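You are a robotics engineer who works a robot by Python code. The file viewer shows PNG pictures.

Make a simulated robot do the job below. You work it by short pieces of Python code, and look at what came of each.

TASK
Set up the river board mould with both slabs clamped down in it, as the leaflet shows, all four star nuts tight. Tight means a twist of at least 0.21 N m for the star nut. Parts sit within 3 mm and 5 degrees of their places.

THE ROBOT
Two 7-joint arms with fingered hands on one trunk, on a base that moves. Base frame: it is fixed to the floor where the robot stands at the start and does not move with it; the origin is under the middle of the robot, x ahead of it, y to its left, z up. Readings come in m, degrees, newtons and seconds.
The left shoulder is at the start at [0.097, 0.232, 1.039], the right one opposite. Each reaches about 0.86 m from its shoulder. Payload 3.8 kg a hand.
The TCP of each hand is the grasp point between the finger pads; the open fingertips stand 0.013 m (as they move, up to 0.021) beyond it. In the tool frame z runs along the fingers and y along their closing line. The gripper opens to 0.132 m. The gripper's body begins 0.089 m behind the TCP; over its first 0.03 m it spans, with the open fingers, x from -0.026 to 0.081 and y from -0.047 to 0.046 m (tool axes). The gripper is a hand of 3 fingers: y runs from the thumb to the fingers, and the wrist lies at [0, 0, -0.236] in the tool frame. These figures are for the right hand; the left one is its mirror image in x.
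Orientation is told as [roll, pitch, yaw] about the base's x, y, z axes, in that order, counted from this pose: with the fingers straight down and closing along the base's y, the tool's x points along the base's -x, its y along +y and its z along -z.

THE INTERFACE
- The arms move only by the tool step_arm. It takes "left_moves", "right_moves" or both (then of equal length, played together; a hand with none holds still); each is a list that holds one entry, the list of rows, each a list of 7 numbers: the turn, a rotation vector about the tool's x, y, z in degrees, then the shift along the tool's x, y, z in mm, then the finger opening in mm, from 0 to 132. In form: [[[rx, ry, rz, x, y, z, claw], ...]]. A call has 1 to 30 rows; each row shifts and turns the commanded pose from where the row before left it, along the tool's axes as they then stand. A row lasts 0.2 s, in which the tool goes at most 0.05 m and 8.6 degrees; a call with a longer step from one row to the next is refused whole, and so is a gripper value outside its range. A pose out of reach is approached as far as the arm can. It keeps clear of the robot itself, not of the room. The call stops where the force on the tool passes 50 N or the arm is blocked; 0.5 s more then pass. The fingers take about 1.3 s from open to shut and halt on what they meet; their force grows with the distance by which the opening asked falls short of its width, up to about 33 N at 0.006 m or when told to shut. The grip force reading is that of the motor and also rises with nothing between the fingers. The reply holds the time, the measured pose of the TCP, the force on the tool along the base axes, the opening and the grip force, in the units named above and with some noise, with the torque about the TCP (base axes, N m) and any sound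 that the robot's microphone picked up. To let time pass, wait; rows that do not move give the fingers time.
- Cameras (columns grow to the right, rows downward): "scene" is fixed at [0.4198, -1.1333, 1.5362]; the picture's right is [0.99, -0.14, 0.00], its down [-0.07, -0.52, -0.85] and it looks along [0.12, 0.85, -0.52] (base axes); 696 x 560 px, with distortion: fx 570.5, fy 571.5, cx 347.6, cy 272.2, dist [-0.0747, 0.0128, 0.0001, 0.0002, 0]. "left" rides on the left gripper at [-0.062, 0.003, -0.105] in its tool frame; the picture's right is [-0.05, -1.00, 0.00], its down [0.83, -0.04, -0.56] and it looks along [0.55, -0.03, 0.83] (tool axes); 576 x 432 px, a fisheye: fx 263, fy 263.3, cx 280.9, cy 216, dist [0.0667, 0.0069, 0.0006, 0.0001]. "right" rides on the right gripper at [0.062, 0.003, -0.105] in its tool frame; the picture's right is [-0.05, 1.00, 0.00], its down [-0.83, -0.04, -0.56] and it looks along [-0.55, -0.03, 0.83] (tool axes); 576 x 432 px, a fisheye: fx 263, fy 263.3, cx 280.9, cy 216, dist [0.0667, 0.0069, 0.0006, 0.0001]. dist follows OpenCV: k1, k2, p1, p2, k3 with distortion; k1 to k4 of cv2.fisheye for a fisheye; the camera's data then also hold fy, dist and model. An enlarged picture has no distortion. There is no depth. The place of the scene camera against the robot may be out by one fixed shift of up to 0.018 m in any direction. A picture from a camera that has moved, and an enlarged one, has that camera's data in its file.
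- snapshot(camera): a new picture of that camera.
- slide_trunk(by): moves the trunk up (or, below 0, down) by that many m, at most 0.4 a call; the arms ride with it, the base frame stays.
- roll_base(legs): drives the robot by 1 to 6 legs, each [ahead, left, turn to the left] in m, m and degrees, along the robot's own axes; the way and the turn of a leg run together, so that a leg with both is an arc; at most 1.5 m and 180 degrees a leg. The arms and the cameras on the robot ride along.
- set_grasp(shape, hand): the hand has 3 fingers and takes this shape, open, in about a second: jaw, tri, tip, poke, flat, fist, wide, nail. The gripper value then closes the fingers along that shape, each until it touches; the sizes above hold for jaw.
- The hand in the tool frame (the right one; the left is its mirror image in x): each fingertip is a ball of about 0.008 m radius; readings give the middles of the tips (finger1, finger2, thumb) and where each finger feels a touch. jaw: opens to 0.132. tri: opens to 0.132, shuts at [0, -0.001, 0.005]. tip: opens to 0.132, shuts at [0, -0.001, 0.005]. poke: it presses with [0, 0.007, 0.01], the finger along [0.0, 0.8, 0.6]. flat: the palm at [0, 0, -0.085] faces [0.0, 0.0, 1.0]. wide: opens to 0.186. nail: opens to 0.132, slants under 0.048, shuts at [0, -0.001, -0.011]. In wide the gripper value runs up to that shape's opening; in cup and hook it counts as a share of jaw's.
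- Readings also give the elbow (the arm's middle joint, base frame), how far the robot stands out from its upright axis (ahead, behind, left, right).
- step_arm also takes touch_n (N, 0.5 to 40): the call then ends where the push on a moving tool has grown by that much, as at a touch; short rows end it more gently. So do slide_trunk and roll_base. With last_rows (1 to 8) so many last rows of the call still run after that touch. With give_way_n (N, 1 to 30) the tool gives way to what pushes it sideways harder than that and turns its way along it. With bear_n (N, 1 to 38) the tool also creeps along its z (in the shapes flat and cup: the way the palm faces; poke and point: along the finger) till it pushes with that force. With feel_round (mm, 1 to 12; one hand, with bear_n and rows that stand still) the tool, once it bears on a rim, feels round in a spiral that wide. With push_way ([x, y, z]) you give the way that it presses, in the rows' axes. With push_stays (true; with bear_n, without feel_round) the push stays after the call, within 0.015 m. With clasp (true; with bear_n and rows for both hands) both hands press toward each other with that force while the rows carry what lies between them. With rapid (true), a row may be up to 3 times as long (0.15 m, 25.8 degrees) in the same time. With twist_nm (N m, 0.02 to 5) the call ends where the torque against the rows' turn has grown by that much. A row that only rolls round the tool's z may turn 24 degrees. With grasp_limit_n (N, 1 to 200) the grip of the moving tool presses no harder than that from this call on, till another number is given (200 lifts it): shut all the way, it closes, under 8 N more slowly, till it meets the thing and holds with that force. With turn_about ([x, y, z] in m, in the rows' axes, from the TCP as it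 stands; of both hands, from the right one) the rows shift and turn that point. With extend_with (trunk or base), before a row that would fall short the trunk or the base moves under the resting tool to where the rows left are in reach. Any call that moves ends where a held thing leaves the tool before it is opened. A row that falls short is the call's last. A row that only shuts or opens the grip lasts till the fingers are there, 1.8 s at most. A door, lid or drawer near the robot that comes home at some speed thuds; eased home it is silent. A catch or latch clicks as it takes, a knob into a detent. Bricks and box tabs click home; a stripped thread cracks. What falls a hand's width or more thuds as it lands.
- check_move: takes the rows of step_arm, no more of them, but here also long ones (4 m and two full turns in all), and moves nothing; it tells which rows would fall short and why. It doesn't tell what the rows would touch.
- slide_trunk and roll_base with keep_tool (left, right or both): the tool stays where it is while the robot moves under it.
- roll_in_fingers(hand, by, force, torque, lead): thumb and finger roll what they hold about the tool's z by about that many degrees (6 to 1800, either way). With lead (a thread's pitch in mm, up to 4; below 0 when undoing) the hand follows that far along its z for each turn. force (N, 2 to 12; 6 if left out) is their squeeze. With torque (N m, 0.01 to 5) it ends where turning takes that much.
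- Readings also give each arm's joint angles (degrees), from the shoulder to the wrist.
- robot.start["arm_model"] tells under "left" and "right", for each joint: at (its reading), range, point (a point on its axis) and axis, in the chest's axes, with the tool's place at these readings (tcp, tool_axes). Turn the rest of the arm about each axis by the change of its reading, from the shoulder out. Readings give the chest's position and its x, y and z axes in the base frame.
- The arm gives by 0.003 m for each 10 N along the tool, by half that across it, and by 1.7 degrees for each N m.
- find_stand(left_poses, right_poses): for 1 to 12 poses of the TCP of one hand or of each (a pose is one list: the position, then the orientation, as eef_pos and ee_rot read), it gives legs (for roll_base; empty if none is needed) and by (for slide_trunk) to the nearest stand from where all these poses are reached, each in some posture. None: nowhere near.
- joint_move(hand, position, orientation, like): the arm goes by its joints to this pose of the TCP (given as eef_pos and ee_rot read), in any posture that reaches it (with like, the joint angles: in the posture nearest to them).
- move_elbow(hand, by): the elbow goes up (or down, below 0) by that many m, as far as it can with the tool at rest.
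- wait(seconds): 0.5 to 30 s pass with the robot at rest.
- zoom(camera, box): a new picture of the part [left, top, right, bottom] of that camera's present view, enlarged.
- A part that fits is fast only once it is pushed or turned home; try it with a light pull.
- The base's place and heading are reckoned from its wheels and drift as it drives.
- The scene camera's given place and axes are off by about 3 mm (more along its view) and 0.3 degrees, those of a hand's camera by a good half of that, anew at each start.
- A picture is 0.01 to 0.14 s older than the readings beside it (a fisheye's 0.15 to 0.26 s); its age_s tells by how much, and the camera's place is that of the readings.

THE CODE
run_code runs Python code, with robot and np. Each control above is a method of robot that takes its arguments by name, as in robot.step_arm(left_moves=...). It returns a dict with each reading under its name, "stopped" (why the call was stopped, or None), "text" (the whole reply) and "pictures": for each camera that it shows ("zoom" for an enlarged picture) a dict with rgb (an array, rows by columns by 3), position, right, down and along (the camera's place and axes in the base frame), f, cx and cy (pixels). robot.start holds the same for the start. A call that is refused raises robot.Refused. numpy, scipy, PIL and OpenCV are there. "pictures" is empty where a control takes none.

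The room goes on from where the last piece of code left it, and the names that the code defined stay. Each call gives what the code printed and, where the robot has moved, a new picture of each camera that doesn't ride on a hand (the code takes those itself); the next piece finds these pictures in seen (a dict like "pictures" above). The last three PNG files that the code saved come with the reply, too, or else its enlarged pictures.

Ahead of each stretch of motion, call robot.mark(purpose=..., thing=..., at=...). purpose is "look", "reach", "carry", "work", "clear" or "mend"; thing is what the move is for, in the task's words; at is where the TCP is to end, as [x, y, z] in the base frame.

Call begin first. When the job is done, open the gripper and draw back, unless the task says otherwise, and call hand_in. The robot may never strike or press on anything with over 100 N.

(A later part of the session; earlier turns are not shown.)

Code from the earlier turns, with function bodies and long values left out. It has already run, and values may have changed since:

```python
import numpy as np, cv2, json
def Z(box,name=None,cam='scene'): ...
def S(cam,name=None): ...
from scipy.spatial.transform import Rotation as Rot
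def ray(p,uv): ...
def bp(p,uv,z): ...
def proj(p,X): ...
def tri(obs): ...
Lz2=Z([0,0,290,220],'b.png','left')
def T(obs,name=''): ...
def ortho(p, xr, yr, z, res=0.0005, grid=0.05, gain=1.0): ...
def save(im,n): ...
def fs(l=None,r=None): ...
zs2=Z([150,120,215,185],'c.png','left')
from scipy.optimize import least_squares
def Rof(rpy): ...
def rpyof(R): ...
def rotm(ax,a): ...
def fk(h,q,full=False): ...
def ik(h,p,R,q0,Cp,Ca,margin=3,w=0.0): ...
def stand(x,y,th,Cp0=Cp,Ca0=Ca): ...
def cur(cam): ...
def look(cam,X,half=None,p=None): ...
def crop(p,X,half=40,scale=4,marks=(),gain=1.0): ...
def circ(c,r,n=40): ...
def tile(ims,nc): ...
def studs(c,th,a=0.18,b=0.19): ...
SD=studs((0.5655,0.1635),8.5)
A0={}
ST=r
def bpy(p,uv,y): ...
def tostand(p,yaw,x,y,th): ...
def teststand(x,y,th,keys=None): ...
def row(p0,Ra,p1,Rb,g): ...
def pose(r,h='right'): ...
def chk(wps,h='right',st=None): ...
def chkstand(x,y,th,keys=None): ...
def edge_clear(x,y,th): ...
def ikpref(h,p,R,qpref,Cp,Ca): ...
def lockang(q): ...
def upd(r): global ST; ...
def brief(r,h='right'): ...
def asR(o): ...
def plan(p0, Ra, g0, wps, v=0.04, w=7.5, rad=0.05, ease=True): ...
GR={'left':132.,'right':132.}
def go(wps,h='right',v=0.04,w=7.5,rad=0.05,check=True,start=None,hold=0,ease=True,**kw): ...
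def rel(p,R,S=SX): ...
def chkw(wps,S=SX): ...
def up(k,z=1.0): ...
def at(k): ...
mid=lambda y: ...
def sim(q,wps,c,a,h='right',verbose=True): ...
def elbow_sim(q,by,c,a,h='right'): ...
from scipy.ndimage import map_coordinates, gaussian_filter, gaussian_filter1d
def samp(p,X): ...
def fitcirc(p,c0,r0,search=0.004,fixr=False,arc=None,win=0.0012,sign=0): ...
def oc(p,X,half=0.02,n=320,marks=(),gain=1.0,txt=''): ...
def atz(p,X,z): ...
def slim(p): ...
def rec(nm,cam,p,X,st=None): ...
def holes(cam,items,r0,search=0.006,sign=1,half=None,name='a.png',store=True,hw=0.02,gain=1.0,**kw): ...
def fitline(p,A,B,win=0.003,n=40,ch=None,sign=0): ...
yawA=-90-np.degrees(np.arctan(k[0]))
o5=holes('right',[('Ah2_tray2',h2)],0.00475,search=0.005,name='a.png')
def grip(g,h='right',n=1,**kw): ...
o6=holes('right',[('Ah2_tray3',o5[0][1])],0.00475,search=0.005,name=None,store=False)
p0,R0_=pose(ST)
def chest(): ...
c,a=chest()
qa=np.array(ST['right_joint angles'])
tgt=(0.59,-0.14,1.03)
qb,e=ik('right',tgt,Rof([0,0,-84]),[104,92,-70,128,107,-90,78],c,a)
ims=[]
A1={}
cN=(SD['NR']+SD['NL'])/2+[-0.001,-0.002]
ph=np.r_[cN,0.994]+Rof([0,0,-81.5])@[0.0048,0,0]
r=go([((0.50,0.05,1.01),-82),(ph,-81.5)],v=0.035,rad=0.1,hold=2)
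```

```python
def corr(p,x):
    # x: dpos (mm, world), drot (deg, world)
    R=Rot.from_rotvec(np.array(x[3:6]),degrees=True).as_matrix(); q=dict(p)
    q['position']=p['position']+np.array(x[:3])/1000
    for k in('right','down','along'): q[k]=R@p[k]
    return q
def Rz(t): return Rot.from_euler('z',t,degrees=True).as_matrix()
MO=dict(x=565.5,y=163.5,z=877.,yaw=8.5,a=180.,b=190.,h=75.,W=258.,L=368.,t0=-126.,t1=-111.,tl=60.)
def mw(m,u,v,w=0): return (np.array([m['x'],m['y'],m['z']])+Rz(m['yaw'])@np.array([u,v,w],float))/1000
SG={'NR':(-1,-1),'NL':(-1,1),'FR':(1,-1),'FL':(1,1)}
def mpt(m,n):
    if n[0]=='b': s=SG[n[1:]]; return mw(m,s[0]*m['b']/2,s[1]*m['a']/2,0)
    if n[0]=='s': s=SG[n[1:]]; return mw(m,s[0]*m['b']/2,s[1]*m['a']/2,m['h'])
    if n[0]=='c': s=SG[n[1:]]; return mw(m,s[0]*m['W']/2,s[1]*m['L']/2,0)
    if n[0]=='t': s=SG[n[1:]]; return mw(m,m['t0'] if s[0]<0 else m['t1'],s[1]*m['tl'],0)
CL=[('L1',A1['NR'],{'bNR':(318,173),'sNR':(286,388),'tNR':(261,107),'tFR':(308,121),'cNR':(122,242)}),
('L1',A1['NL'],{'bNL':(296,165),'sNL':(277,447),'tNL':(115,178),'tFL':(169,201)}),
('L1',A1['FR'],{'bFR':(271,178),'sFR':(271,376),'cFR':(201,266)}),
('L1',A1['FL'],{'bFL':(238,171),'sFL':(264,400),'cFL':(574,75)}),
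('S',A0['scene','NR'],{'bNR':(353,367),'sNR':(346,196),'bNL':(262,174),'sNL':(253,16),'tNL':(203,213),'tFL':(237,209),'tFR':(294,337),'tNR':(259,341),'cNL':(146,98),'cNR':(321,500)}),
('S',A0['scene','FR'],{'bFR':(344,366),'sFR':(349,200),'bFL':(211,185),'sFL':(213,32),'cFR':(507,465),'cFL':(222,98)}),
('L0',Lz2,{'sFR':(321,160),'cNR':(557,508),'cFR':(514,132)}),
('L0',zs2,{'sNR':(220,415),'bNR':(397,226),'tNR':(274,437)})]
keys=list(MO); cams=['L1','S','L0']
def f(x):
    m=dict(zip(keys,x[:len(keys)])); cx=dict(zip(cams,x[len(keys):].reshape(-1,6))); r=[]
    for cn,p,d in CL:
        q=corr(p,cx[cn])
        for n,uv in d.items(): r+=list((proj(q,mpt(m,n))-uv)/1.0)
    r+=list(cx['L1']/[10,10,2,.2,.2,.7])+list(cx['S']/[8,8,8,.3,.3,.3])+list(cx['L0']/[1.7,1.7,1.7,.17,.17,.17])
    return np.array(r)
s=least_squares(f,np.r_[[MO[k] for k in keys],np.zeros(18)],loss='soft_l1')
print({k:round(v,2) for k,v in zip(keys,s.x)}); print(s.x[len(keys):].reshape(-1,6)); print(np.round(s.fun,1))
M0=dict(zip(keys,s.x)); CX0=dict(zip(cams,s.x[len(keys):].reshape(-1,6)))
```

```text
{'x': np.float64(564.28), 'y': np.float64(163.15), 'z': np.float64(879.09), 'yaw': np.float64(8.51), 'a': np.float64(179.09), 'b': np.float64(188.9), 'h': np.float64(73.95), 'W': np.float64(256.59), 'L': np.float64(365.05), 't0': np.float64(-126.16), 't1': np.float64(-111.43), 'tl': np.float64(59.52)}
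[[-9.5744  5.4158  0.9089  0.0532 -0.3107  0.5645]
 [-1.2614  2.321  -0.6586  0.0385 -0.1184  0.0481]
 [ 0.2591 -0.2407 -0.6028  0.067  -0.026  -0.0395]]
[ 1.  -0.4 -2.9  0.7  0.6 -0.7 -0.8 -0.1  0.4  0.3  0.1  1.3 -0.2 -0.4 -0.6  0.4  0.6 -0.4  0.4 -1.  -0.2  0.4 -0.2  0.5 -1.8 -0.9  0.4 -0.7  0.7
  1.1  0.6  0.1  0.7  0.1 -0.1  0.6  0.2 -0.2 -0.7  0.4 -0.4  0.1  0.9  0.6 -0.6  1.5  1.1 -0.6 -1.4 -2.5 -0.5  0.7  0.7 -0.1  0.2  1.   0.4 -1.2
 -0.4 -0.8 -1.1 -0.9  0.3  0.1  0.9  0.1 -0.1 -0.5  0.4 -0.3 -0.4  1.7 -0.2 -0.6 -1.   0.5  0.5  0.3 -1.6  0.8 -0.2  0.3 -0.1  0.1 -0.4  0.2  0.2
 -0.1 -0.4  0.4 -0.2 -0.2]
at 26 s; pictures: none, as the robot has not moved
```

```python
def pix(p,uv):
    im=p.get('_f')
    if im is None: im=p['_f']=np.stack([gaussian_filter(p['rgb'][...,k].astype(float),0.8) for k in range(3)],-1)
    sh=uv.shape[:-1]; u=uv.reshape(-1,2)
    return np.stack([map_coordinates(im[...,k],[u[:,1],u[:,0]],order=1,mode='nearest') for k in range(3)],-1).reshape(sh+(3,))
def edge(p,q,A,B,win=0.002,n=14,ch=None,minq=0.02):
    # p picture, q its corrected camera; returns image points on the edge near A-B
    A=np.array(A);B=np.array(B); H,W=p['rgb'].shape[:2]
    t=np.linspace(0,1,200); X=A+(B-A)*t[:,None]; uv=proj(q,X); dep=(X-q['position'])@q['along']
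    ok=(uv[:,0]>8)&(uv[:,0]<W-8)&(uv[:,1]>8)&(uv[:,1]<H-8)&(dep>0.02)
    if ok.sum()<10: return None
    a_,b_=uv[ok][0],uv[ok][-1]; L=np.linalg.norm(b_-a_)
    if L<8: return None
    d=(b_-a_)/L; nn=np.array([-d[1],d[0]]); wp=max(3,win*q['f']/np.median(dep[ok])); t=np.linspace(0,1,n); base=a_+(b_-a_)*t[:,None]
    rr=np.arange(-wp,wp+.01,0.25); al=np.linspace(-1,1,5)*min(4,L/n/2)
    S_=np.log(pix(p,base[:,None,None,:]+nn*rr[None,:,None,None]+d*al[None,None,:,None]).mean(2)+25)
    if ch is not None: S_=(S_@np.array(ch,float))[...,None]
    g=np.linalg.norm(np.gradient(gaussian_filter1d(S_,2,axis=1),axis=1),axis=2)*4
    # best straight line by voting
    best=(-1,0,0); ix=np.arange(len(rr)); gs=np.sqrt(g)
    for i0 in range(0,len(rr),2):
        for i1 in range(max(0,i0-40),min(len(rr),i0+41),2):
            sc_=gs[np.arange(n),np.round(i0+(i1-i0)*t).astype(int)].sum()
            if sc_>best[0]: best=(sc_,i0,i1)
    out=[]
    for j in range(n):
        k0=int(round(best[1]+(best[2]-best[1])*t[j])); lo,hi=max(0,k0-6),min(len(rr),k0+7); k=lo+np.argmax(g[j,lo:hi])
        if lo<k<hi-1 and g[j,k]>minq: out.append(base[j]+nn*rr[k])
    return np.array(out) if len(out)>=max(3,n//3) else None
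def bw(m,pre,X):
    R=Rz(m[pre+'yaw'])@Rot.from_euler('xy',[m[pre+'rx'],m[pre+'ry']],degrees=True).as_matrix()
    return (np.array([m[pre+'x'],m[pre+'y'],m[pre+'z']])+np.array(X,float)@R.T)/1000
def camx(m,ck): return [m[ck+'.'+k] for k in 'xyzabc']
def setcam(m,ck,x):
    for k,v in zip('xyzabc',x): m[ck+'.'+k]=float(v)
def sil(q,A,B,rad):
    nn=np.cross(B-A,A-q['position']); nn/=np.linalg.norm(nn); return A+nn*rad,B+nn*rad
def m_edge(m,ck,p,fn,rad=0,name='',**kw):
    q=corr(p,camx(m,ck)); A,B=fn(m)
    if rad: A,B=sil(q,A,B,rad)
    uv=edge(p,q,A,B,**kw)
    return [] if uv is None else [dict(ck=ck,p=p,uv=uv,rays=ray(p,uv),fn=fn,rad=rad,kind='l',name=name)]
def m_circ(m,ck,p,fn,r0,search=0.003,name='',wt=3.,**kw):
    q=corr(p,camx(m,ck)); cc,rr,e=fitcirc(q,fn(m),r0,search,**kw); uv=proj(q,cc)[None]
    return [dict(ck=ck,p=p,uv=uv,rays=ray(p,uv),fn=fn,kind='p',name=name,r=rr,cc=cc,wt=wt,e=e)]
def resid(m,ms,mm=False):
    out=[]; cache={}
    for e in ms:
        ck=e['ck']
        if ck not in cache: x=camx(m,ck); cache[ck]=(np.array(x[:3])/1000,Rot.from_rotvec(x[3:],degrees=True).as_matrix())
        C=e['p']['position']+cache[ck][0]; d=e['rays']@cache[ck][1].T
        if e['kind']=='l':
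            A,B=e['fn'](m); nn=np.cross(B-A,d); nn/=np.linalg.norm(nn,axis=1,keepdims=True); r=nn@(A-C)+e['rad']; dist=np.linalg.norm((A+B)/2-C); w=e.get('wt',1)*2/np.sqrt(len(r))
        else:
            A=e['fn'](m); v=np.cross(d[0],A-C); e1=np.cross(d[0],[0.01,0.02,1]); e1/=np.linalg.norm(e1); r=np.array([v@e1,v@np.cross(d[0],e1)]); dist=np.linalg.norm(A-C); w=e['wt']
        out.append(r*1000 if mm else r*w/(0.00012+0.5*dist/min(e['p']['f'],3500 if e['ck'][0]=='S' else 1700)))
    return out
def solve(m,ms,free,prior={},show=False):
    ks=list(free)+[k for k in prior if k not in free]
    def f(x):
        mm=dict(m); mm.update(zip(ks,x)); r=np.concatenate(resid(mm,ms)); r=np.sign(r)*np.sqrt(np.log1p(r*r))
        return np.r_[r,[(mm[k]-v[0])/v[1] for k,v in prior.items()]]
    s=least_squares(f,[m[k] for k in ks],diff_step=None,x_scale=1.0,max_nfev=40)
    m2=dict(m); m2.update(zip(ks,map(float,s.x)))
    try: m2['_sd']=dict(zip(ks,np.sqrt(np.diag(np.linalg.inv(s.jac.T@s.jac)))))
    except Exception: m2['_sd']={}
    if show: print(' '.join('%s:%s %.2f|'%(e['ck'],e['name'],np.median(r) if e['kind']=='l' else np.linalg.norm(r)) for e,r in zip(ms,resid(m2,ms,True))))
    return m2
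def pm(m,ks): print('  '.join('%s=%.2f(%.2f)'%(k,m[k],m.get('_sd',{}).get(k,0)) for k in ks))
def cprior(ck,sp,sr,mean=(0,)*6): return {ck+'.'+k:(mean[i],(sp if i<3 else sr)) for i,k in enumerate('xyzabc')}
def draw(m,p,ms,gain=1.0):
    im=np.clip(p['rgb'].astype(float)*gain,0,255).astype(np.uint8).copy()
    for e in ms:
        if e['p'] is not p: continue
        q=corr(p,camx(m,e['ck']))
        if e['kind']=='l':
            A,B=e['fn'](m)
            if e['rad']: A,B=sil(q,A,B,e['rad'])
            cv2.polylines(im,[np.round(np.clip(proj(q,np.array([A,B])),-2e4,2e4)*16).astype(np.int32)],False,(255,0,255),1,cv2.LINE_AA,4)
        else: cv2.polylines(im,[np.round(proj(q,circ(e['fn'](m),e['r']))*16).astype(np.int32)],False,(255,0,255),1,cv2.LINE_AA,4)
        for u in e['uv']: cv2.circle(im,tuple(int(round(x*16)) for x in u),20,(255,255,0),-1,cv2.LINE_AA,4)
    return im
def stud_ms(m,ck,p,k,z0=6,z1=44,win=0.0015):
    s=SG[k]; fn=lambda m:(mw(m,s[0]*m['b']/2,s[1]*m['a']/2,z0),mw(m,s[0]*m['b']/2,s[1]*m['a']/2,z1))
    return m_edge(m,ck,p,fn,0.004,k+'+',win=win)+m_edge(m,ck,p,fn,-0.004,k+'-',win=win)
def tape_ms(m,ck,p,win=0.0015):
    o=[]
    for nm,fn in {'t0':lambda m:(mw(m,m['t0'],-m['tl']+3),mw(m,m['t0'],m['tl']-3)),'t1':lambda m:(mw(m,m['t1'],-m['tl']+3),mw(m,m['t1'],m['tl']-3)),
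                  'tR':lambda m:(mw(m,m['t0']+1.5,-m['tl']),mw(m,m['t1']-1.5,-m['tl'])),'tL':lambda m:(mw(m,m['t0']+1.5,m['tl']),mw(m,m['t1']-1.5,m['tl']))}.items():
        o+=m_edge(m,ck,p,fn,0,nm,win=win,ch=[1,0,-1],n=8)
    return o
def top_ms(m,ck,p,k): return m_circ(m,ck,p,lambda m:mpt(m,'s'+k),0.0028,0.001,'s'+k,wt=1.,win=0.0006)
# model in the first (start) frame
m=dict(M0)
for ck in CX0: setcam(m,ck,CX0[ck])
ms=[]
for k in SG: ms+=stud_ms(m,'L1',A1[k],k)+stud_ms(m,'S',A0['scene',k],k)+stud_ms(m,'L0',A0['left',k] if k!='NR' else zs2,k)
ms+=tape_ms(m,'L1',A1['NR'])+tape_ms(m,'L1',A1['NL'])+tape_ms(m,'S',A0['scene','NR'])+tape_ms(m,'L0',A0['left','NR'])[:3]
ms+=top_ms(m,'L0',zs2,'NR')+top_ms(m,'L1',A1['NL'],'NL')+top_ms(m,'L0',A0['left','FL'],'FR')
pr={**cprior('L1',15,0.8),**cprior('S',8,.3),**cprior('L0',1.7,.17)}; pr['L1.z']=(0,1.7); pr['L1.a']=pr['L1.b']=(0,.2)
m1=solve(m,ms,['x','y','z','yaw','a','b','h','t0','t1','tl'],pr,True); pm(m1,['x','y','z','yaw','a','b','h','t0','t1','tl']); pm(m1,pr)
save(tile([draw(m1,p,ms) for p in (A1['NR'],A1['NL'],zs2,A0['left','FL'])],2),'a.png'); save(draw(m1,A0['scene','NR'],ms),'b.png'); MS0=ms
```

```text
L1:NR+ 0.03| L1:NR- -0.11| S:NR+ 0.16| S:NR- -0.12| L0:NR+ 0.06| L0:NR- -0.05| L1:NL+ 0.07| L1:NL- -0.06| S:NL+ 0.07| S:NL- -0.14| L0:NL+ 0.03| L0:NL- -0.08| L1:FR+ 0.02| L1:FR- -0.01| S:FR+ 0.04| S:FR- -0.09| L0:FR+ 0.13| L0:FR- -0.12| L1:FL+ -0.02| L1:FL- 0.04| S:FL+ 0.16| S:FL- -0.07| L0:FL+ 0.11| L0:FL- -0.06| L1:t0 0.03| L1:t1 -0.00| L1:tR 0.01| L1:t0 -0.03| L1:t1 -0.01| L1:tL -0.01| S:t0 0.11| S:t1 -0.06| S:tR -0.02| S:tL 0.03| L0:t0 -0.03| L0:t1 0.04| L0:sNR 0.05| L1:sNL 0.09| L0:sFR 0.10|
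x=563.62(1.84)  y=166.47(2.18)  z=874.65(2.03)  yaw=8.52(0.14)  a=181.55(0.97)  b=191.50(0.98)  h=75.10(0.54)  t0=-127.86(0.66)  t1=-113.09(0.59)  tl=60.21(0.38)
L1.x=-13.60(2.84)  L1.y=12.58(3.66)  L1.z=0.57(1.28)  L1.a=0.11(0.12)  L1.b=-0.12(0.15)  L1.c=0.59(0.15)  S.x=-1.02(3.78)  S.y=-12.76(5.81)  S.z=2.56(3.83)  S.a=0.08(0.14)  S.b=0.01(0.18)  S.c=0.10(0.15)  L0.x=0.22(1.66)  L0.y=0.41(1.67)  L0.z=-0.69(1.28)  L0.a=-0.00(0.14)  L0.b=0.03(0.12)  L0.c=-0.07(0.14)
at 26 s; pictures: a.png, b.png
```

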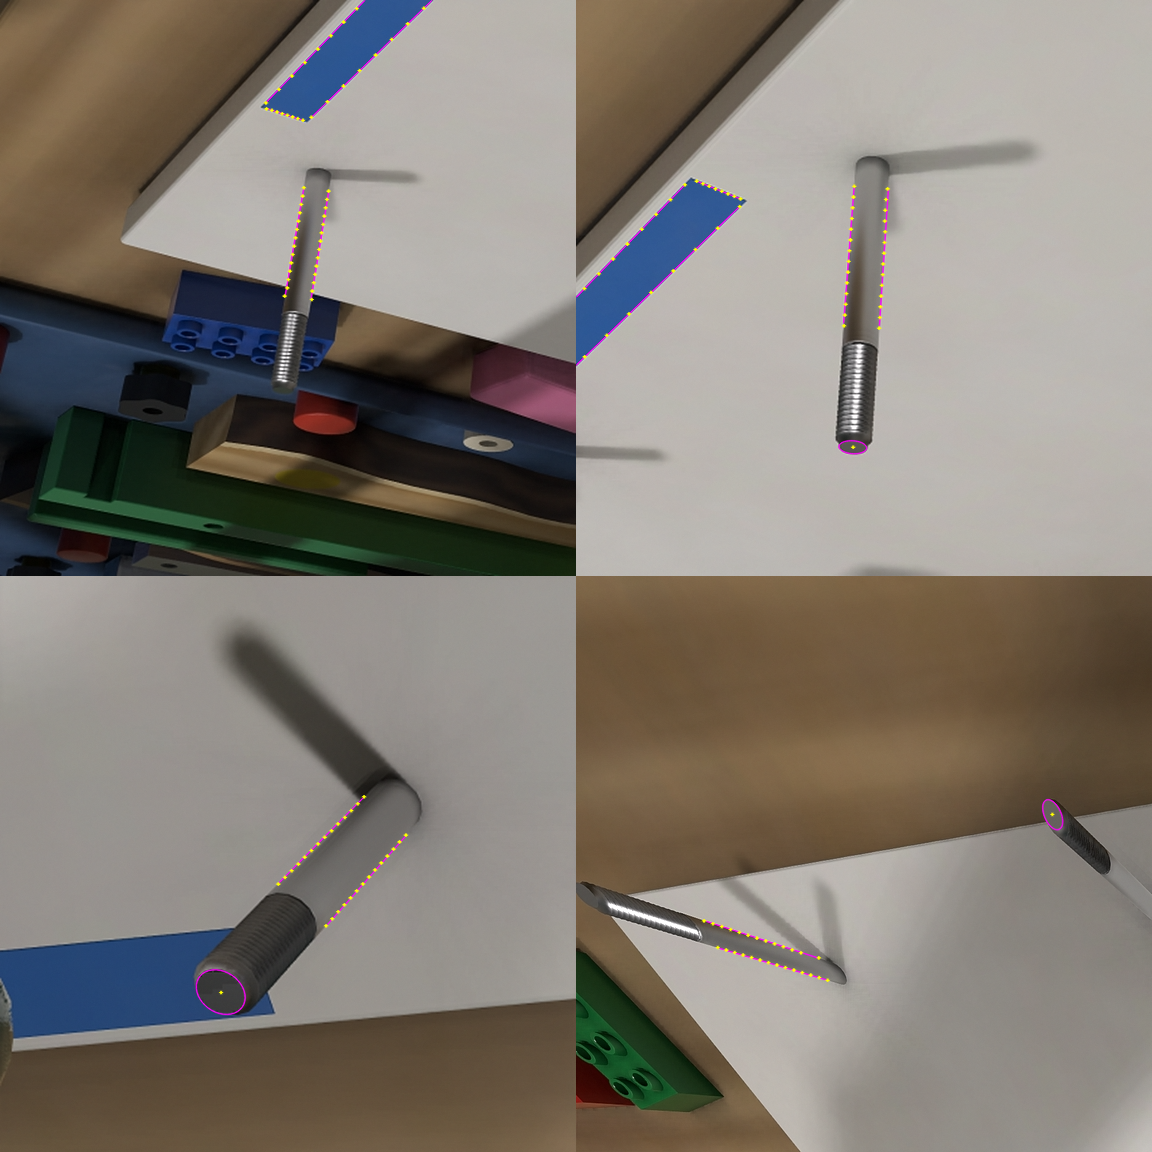

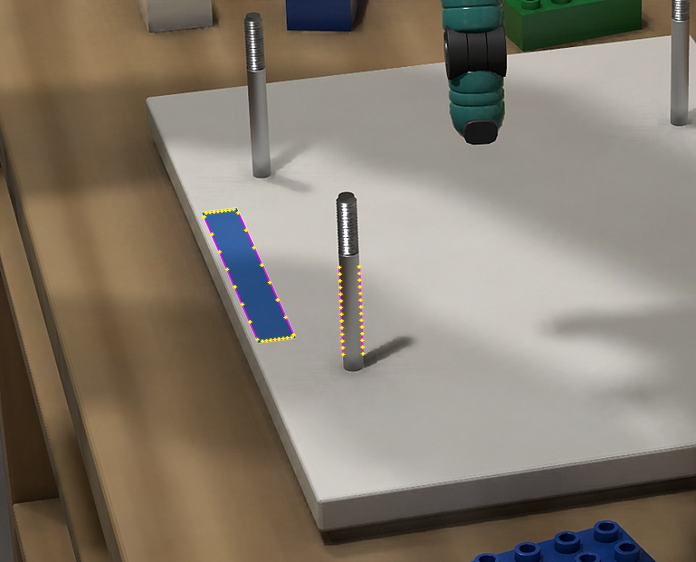

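```python
m=dict(m1); m.pop('_sd')
# rescale to a=180 and move into the present odometry frame
m.update(a=180.,b=190.)
pr=cprior('S',30,1); pr.update(cprior('L1',0.01,0.001)); pr.update(cprior('L0',30,1))
m=solve(m,MS0,['x','y','z','yaw','h','t0','t1','tl'],pr); pm(m,['x','y','z','yaw','h','t0','t1','tl']); pm(m,pr)
setcam(m,'L2',camx(m,'L1')); setcam(m,'R2',[0]*6)
p0,R0_=pose(ST); ctr=p0+R0_@np.array([-0.0048,-0.0004,-0.012])
m.update(rx=ctr[0]*1000,ry=ctr[1]*1000,rz=ctr[2]*1000,ryaw=ST['right_ee_rot'][2]+180-90,rrx=0.,rry=0.,rL=344.,rW=22.,rH=42.)
cur('left');cur('right');cur('scene')
pc={}
pc['L_near']=look('left',bw(m,'r',[0,130,-20]),55); pc['L_far']=look('left',bw(m,'r',[0,-90,-40]),42); pc['L_st']=look('left',mpt(m,'bNL')+[0,-0.02,0.01],45)
pc['S']=look('scene',bw(m,'r',[0,-90,-50]),48)
pc['R_h']=look('right',bw(m,'r',[0,-115,0]),42); pc['R_top']=Z([215,0,335,110],None,'right'); pc['R_FL']=look('right',mw(m,95,90,25),40); pc['R_FR']=look('right',mw(m,95,-90,35),40)
def boxlines(m,pre,h):
    x0,x1,y0,y1,z0,z1=h; V=[(x,y,z) for x in(x0,x1) for y in(y0,y1) for z in(z0,z1)]
    return [bw(m,pre,[V[i],V[j]]) for i in range(8) for j in range(i) if bin(i^j).count('1')==1]
def over(p,q,lines,gain=1.0):
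    im=np.clip(p['rgb'].astype(float)*gain,0,255).astype(np.uint8).copy()
    for l in lines:
        l=np.array(l)
        if len(l)==2: l=l[0]+(l[1]-l[0])*np.linspace(0,1,30)[:,None]
        l=l[(l-q['position'])@q['along']>0.02]
        if len(l)>1: cv2.polylines(im,[np.round(np.clip(proj(q,l),-2e4,2e4)*16).astype(np.int32)],False,(255,0,255),1,cv2.LINE_AA,4)
    return im
def raillines(m): return boxlines(m,'r',(-m['rW']/2,m['rW']/2,-m['rL']/2,m['rL']/2,-m['rH'],0))+[circ(bw(m,'r',[0,s*90,0]),0.00475) for s in(-1,1)]
def studlines(m): return [circ(mpt(m,t+k),0.004 if t=='b' else 0.003) for t in 'bs' for k in SG]
CK={'L':'L2','S':'S','R':'R2'}
ims=[over(p,corr(p,camx(m,CK[k[0]])),raillines(m)+studlines(m),1.3) for k,p in pc.items()]
save(tile(ims[:4],2),'a.png'); save(tile(ims[4:],2),'b.png')
```

```text
x=570.68(0.17)  y=152.96(0.19)  z=876.46(0.19)  yaw=7.91(0.03)  h=74.22(0.28)  t0=-126.91(0.12)  t1=-112.27(0.12)  tl=59.88(0.17)
S.x=-6.59(2.98)  S.y=-15.45(1.84)  S.z=-2.71(3.50)  S.a=0.17(0.15)  S.b=0.04(0.24)  S.c=-0.51(0.05)  L1.x=0.00(0.01)  L1.y=0.00(0.01)  L1.z=0.00(0.01)  L1.a=0.00(0.00)  L1.b=-0.00(0.00)  L1.c=0.00(0.00)  L0.x=5.51(0.82)  L0.y=-11.80(1.07)  L0.z=-1.62(0.60)  L0.a=0.04(0.22)  L0.b=0.15(0.15)  L0.c=-0.68(0.06)
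at 26 s; pictures: a.png, b.png
```

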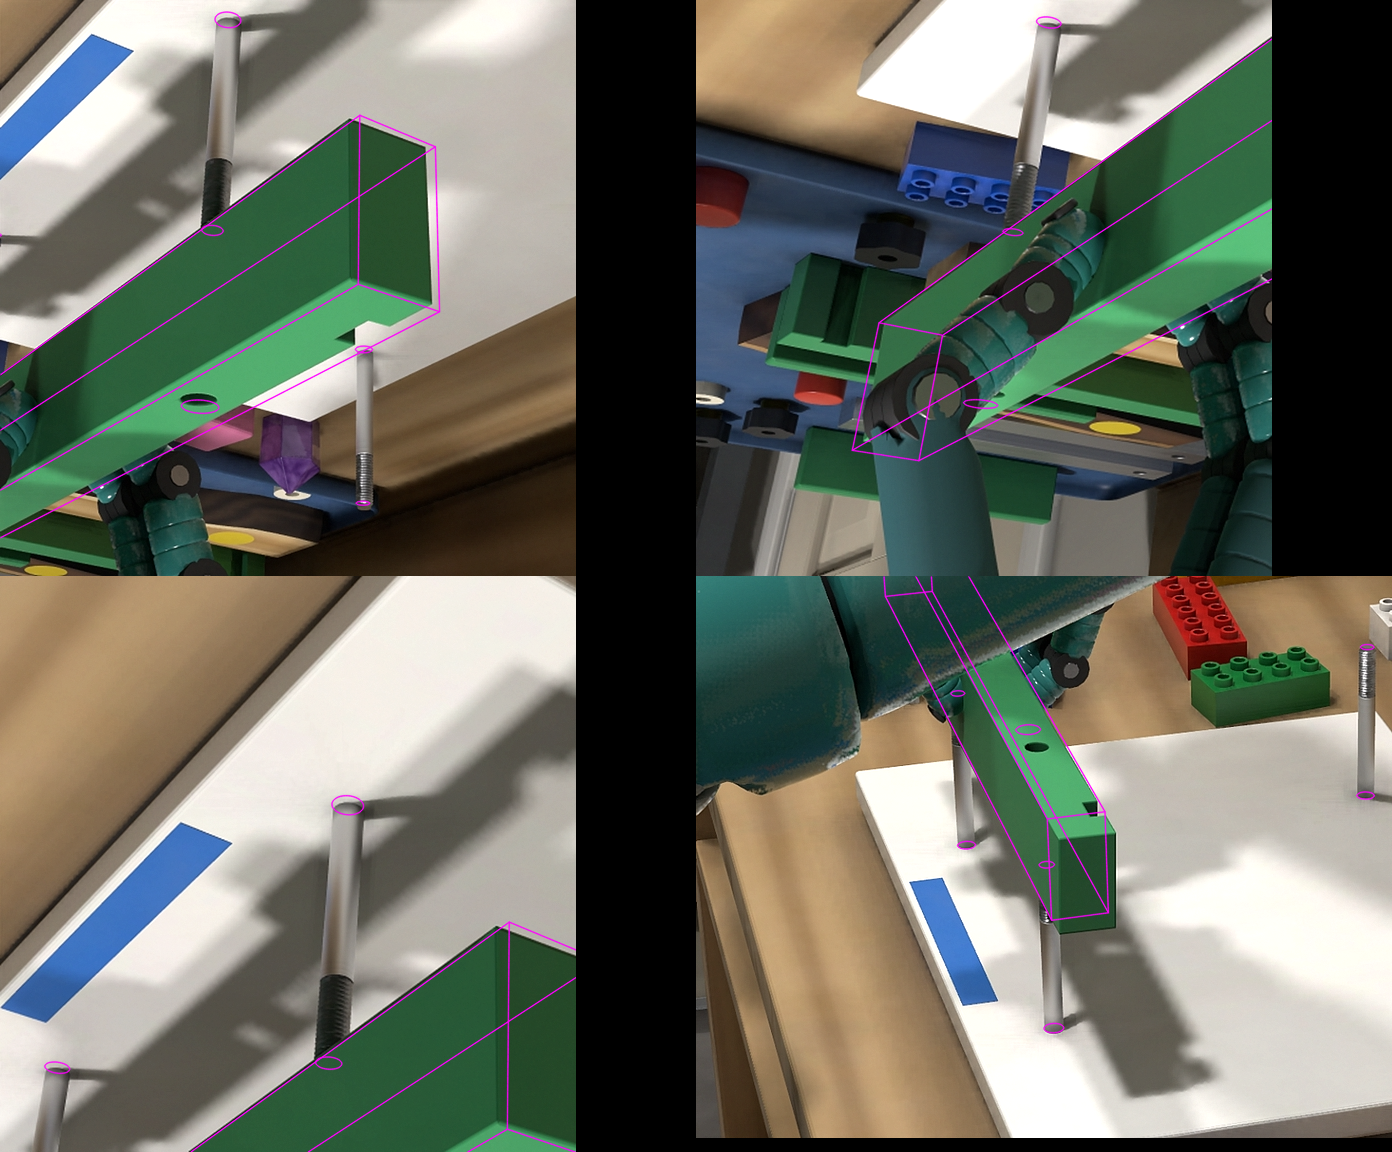

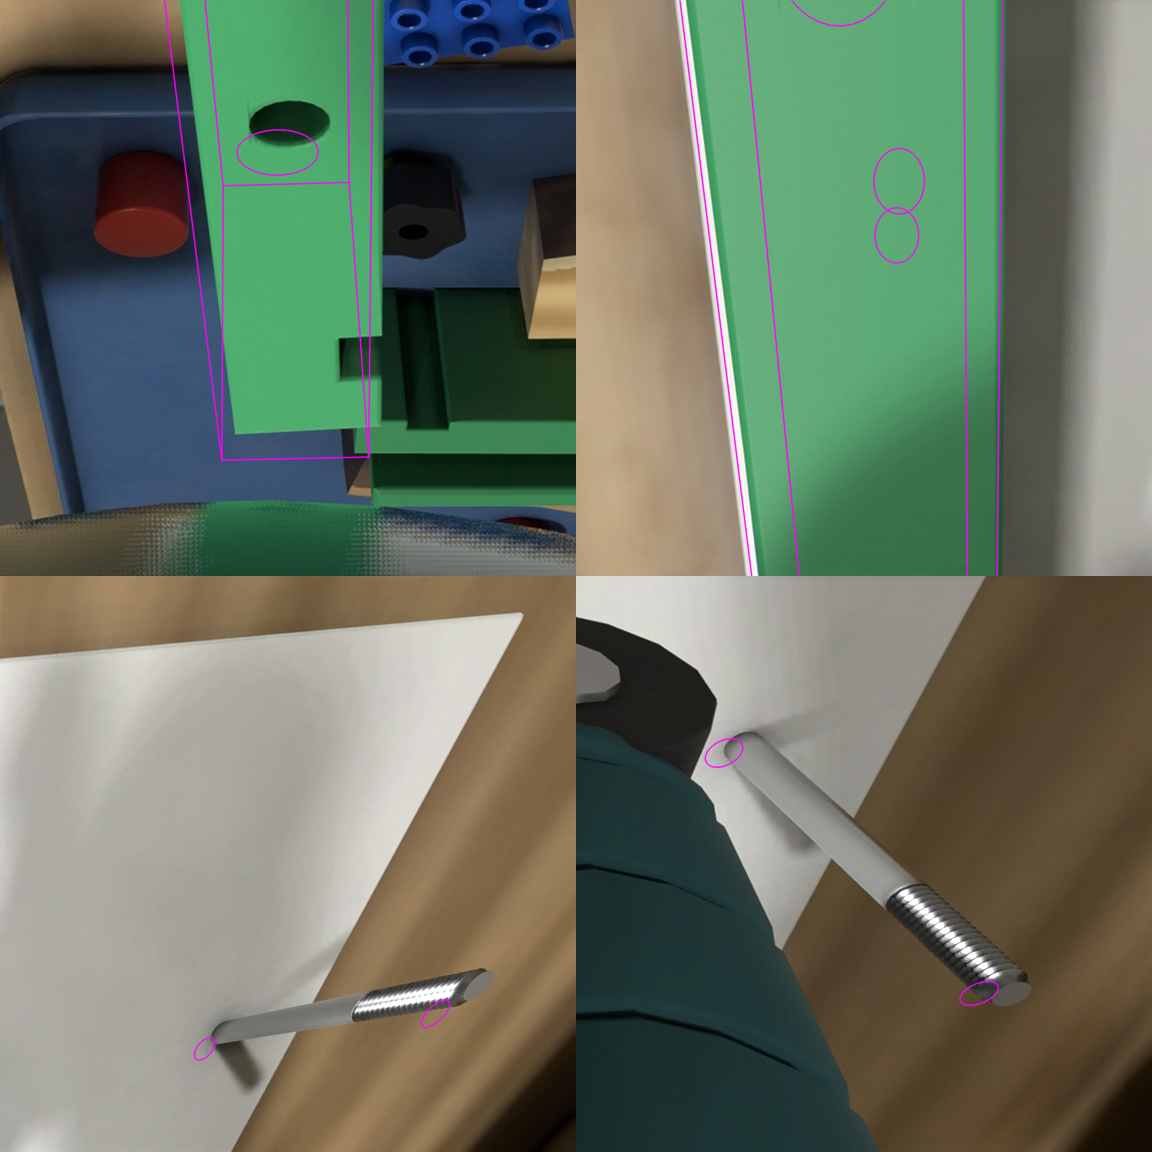

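```python
def m_pt(ck,p,uv,fn,wt=0.5,name='pt'):
    uv=np.array([uv],float); return [dict(ck=ck,p=p,uv=uv,rays=ray(p,uv),fn=fn,kind='p',name=name,r=0.001,wt=wt)]
rc=lambda sx,sy,sz:(lambda m:bw(m,'r',[sx*m['rW']/2,sy*m['rL']/2,-sz*m['rH']]))
rh=lambda s:(lambda m:bw(m,'r',[0,s*m['a']/2,0]))
mp=lambda n:(lambda m:mpt(m,n))
cl=m_pt('R2',pc['R_FL'],(479,408),mp('sFL'))+m_pt('R2',pc['R_FL'],(222,457),mp('bFL'),.2)+m_pt('R2',pc['R_FR'],(438,416),mp('sFR'))+m_pt('R2',pc['R_FR'],(167,171),mp('bFR'),.2)
cl+=m_pt('R2',pc['R_h'],(289,122),rh(-1))+m_pt('R2',pc['R_h'],(235,434),rc(-1,-1,0))+m_pt('R2',pc['R_h'],(381,426),rc(1,-1,0))
cl+=m_pt('L2',pc['L_near'],(198,400),rh(1))+m_pt('L2',pc['L_near'],(351,279),rc(-1,1,0))+m_pt('L2',pc['L_near'],(432,303),rc(1,1,0))+m_pt('L2',pc['L_near'],(349,119),rc(-1,1,1))+m_pt('L2',pc['L_near'],(426,148),rc(1,1,1))
cl+=m_pt('S',pc['S'],(341,171),rh(-1))+m_pt('S',pc['S'],(360,262),rc(-1,-1,0))+m_pt('S',pc['S'],(419,256),rc(1,-1,0))+m_pt('S',pc['S'],(362,358),rc(-1,-1,1))+m_pt('S',pc['S'],(419,352),rc(1,-1,1))
for e in cl: e['wt']*=0.3
msL=stud_ms(m,'L2',pc['L_st'],'NL')+tape_ms(m,'L2',pc['L_st'])+stud_ms(m,'L2',pc['L_far'],'NR')+stud_ms(m,'L2',pc['L_near'],'FR')
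RP=['rx','ry','rz','ryaw','rrx','rry']; MP=['x','y','z','yaw']
pr={**cprior('S',30,.5),**cprior('L0',30,.8),**cprior('L1',5,.3),**cprior('L2',5,.3),**cprior('R2',1.5,.2)}
m2=solve(m,MS0+msL+cl,MP+RP+['rL','rW','rH','h','t0','t1','tl'],pr); pm(m2,MP+RP+['rL','rW','rH']); pm(m2,pr)
def re(a,b): return lambda m:(bw(m,'r',a(m)),bw(m,'r',b(m)))
def rlong(sx,sz,y0,y1): return re(lambda m:[sx*m['rW']/2,y0,-sz*m['rH']],lambda m:[sx*m['rW']/2,y1,-sz*m['rH']])
def rvert(sx,sy): return re(lambda m:[sx*m['rW']/2,sy*m['rL']/2,-3],lambda m:[sx*m['rW']/2,sy*m['rL']/2,3-m['rH']])
def rend(sy,sz): return re(lambda m:[2-m['rW']/2,sy*m['rL']/2,-sz*m['rH']],lambda m:[m['rW']/2-2,sy*m['rL']/2,-sz*m['rH']])
E=lambda ck,k,fn,nm,**kw:m_edge(m2,ck,pc[k],fn,0,nm,**{'win':0.0012,**kw})
msr=m_circ(m2,'R2',pc['R_h'],rh(-1),0.00475,0.001,'hR',sign=1)+m_circ(m2,'L2',pc['L_near'],rh(1),0.00475,0.001,'hL',sign=1)+m_circ(m2,'S',pc['S'],rh(-1),0.00475,0.001,'hR',sign=1)
G=dict(ch=[-.5,1,-.5])
msr+=E('R2','R_h',rlong(-1,0,-165,-70),'n',**G)+E('R2','R_h',rlong(1,0,-138,-70),'f',**G)+E('R2','R_top',rlong(-1,0,40,90),'n',**G)+E('R2','R_top',rlong(1,0,40,90),'f',**G)+E('R2','R_h',rend(-1,0),'e')
msr+=E('L2','L_near',rlong(-1,1,20,168),'nb',**G)+E('L2','L_near',rlong(1,0,30,138),'ft',**G)+E('L2','L_near',rvert(1,1),'v',**G)+E('L2','L_near',rend(1,1),'eb',**G)+E('L2','L_near',rvert(-1,1),'vn')+E('L2','L_far',rlong(-1,1,-160,30),'nb',**G)
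msr+=E('S','S',rvert(1,-1),'v',**G)+E('S','S',rend(-1,1),'eb',**G)+E('S','S',rlong(-1,1,-168,40),'nb',**G)+E('S','S',rlong(1,0,-138,-10),'ft',**G)+E('S','S',rvert(-1,-1),'vn')
msR=stud_ms(m2,'R2',pc['R_FL'],'FL')+stud_ms(m2,'R2',pc['R_FR'],'FR')+top_ms(m2,'R2',pc['R_FL'],'FL')+top_ms(m2,'R2',pc['R_FR'],'FR')
m3=solve(m2,MS0+msL+msr+msR,MP+RP+['rL','rW','rH','h','t0','t1','tl','b'],pr); solve(m3,msL+msr+msR,['h'],{},True); pm(m3,MP+RP+['rL','rW','rH','h','b']); pm(m3,pr)
for s,k in((-1,'NR'),(1,'NL')): print(k,'stud - hole bottom (mm)',1000*(mpt(m3,'s'+k)-bw(m3,'r',[0,s*90,-m3['rH']])))
allm=msL+msr+msR; ims=[draw(m3,p,allm,1.2) for k,p in pc.items()]
save(tile([ims[i] for i in(0,1,4,3)],2),'a.png'); save(tile(ims[5:],3),'b.png')
```

```text
x=570.18(1.84)  y=156.68(1.98)  z=879.22(2.17)  yaw=8.04(0.17)  rx=472.98(2.15)  ry=147.09(2.81)  rz=1003.53(2.27)  ryaw=8.59(0.53)  rrx=0.44(0.49)  rry=1.33(1.67)  rL=344.77(4.10)  rW=22.21(1.17)  rH=39.74(1.49)
S.x=-5.00(4.75)  S.y=-11.37(2.81)  S.z=1.31(4.02)  S.a=0.11(0.16)  S.b=-0.03(0.22)  S.c=-0.39(0.17)  L0.x=5.08(2.08)  L0.y=-7.69(2.25)  L0.z=1.47(2.19)  L0.a=-0.04(0.22)  L0.b=0.07(0.16)  L0.c=-0.56(0.18)  L1.x=-1.84(2.17)  L1.y=2.54(2.16)  L1.z=3.12(2.25)  L1.a=0.13(0.13)  L1.b=-0.14(0.17)  L1.c=0.13(0.17)  L2.x=-1.67(2.19)  L2.y=3.26(2.18)  L2.z=1.51(2.33)  L2.a=0.03(0.15)  L2.b=-0.03(0.20)  L2.c=0.07(0.17)  R2.x=0.32(1.41)  R2.y=-0.47(1.41)  R2.z=-0.42(1.41)  R2.a=-0.02(0.19)  R2.b=0.05(0.19)  R2.c=0.02(0.19)
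L2:NL+ 0.02| L2:NL- -0.01| L2:t0 0.02| L2:t1 -0.04| L2:tR -0.04| L2:tL -0.01| L2:NR+ 0.14| L2:NR- -0.15| L2:FR+ 0.13| L2:FR- 0.05| R2:hR 0.01| L2:hL 0.06| S:hR 0.03| R2:n -0.15| R2:f 0.14| R2:n 0.01| R2:f 0.00| R2:e -0.01| L2:nb 0.13| L2:ft -0.11| L2:v -0.02| L2:eb -0.14| L2:vn -0.07| L2:nb -0.02| S:v 0.20| S:eb 0.02| S:nb 0.09| S:ft -0.16| S:vn -0.14| R2:FL+ 0.05| R2:FL- -0.08| R2:FR+ 0.27| R2:FR- -0.07| R2:sFL 1.19| R2:sFR 1.27|
x=569.65(1.46)  y=157.67(1.47)  z=878.87(1.46)  yaw=7.96(0.14)  rx=472.75(1.42)  ry=148.17(1.55)  rz=1003.72(1.45)  ryaw=8.63(0.14)  rrx=0.37(0.13)  rry=1.30(0.30)  rL=343.60(0.58)  rW=22.10(0.12)  rH=39.87(0.20)  h=74.65(0.37)  b=190.04(0.25)
S.x=-6.95(3.89)  S.y=-8.47(2.33)  S.z=5.90(3.09)  S.a=-0.09(0.11)  S.b=-0.01(0.16)  S.c=-0.46(0.14)  L0.x=4.14(1.76)  L0.y=-6.60(1.83)  L0.z=1.36(1.56)  L0.a=-0.07(0.22)  L0.b=0.04(0.15)  L0.c=-0.64(0.15)  L1.x=-1.76(1.68)  L1.y=3.60(1.57)  L1.z=3.51(1.69)  L1.a=0.21(0.11)  L1.b=-0.09(0.17)  L1.c=0.06(0.14)  L2.x=-1.40(1.61)  L2.y=4.13(1.53)  L2.z=2.03(1.67)  L2.a=0.14(0.10)  L2.b=0.05(0.17)  L2.c=-0.00(0.14)  R2.x=0.29(1.38)  R2.y=-0.66(1.38)  R2.z=-0.52(1.38)  R2.a=0.04(0.11)  R2.b=0.08(0.14)  R2.c=0.12(0.14)
NR stud - hole bottom (mm) [ 2.707  -3.9335 -9.7581]
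NL stud - hole bottom (mm) [  4.7585  -3.6308 -10.9149]
at 26 s; pictures: a.png, b.png
```

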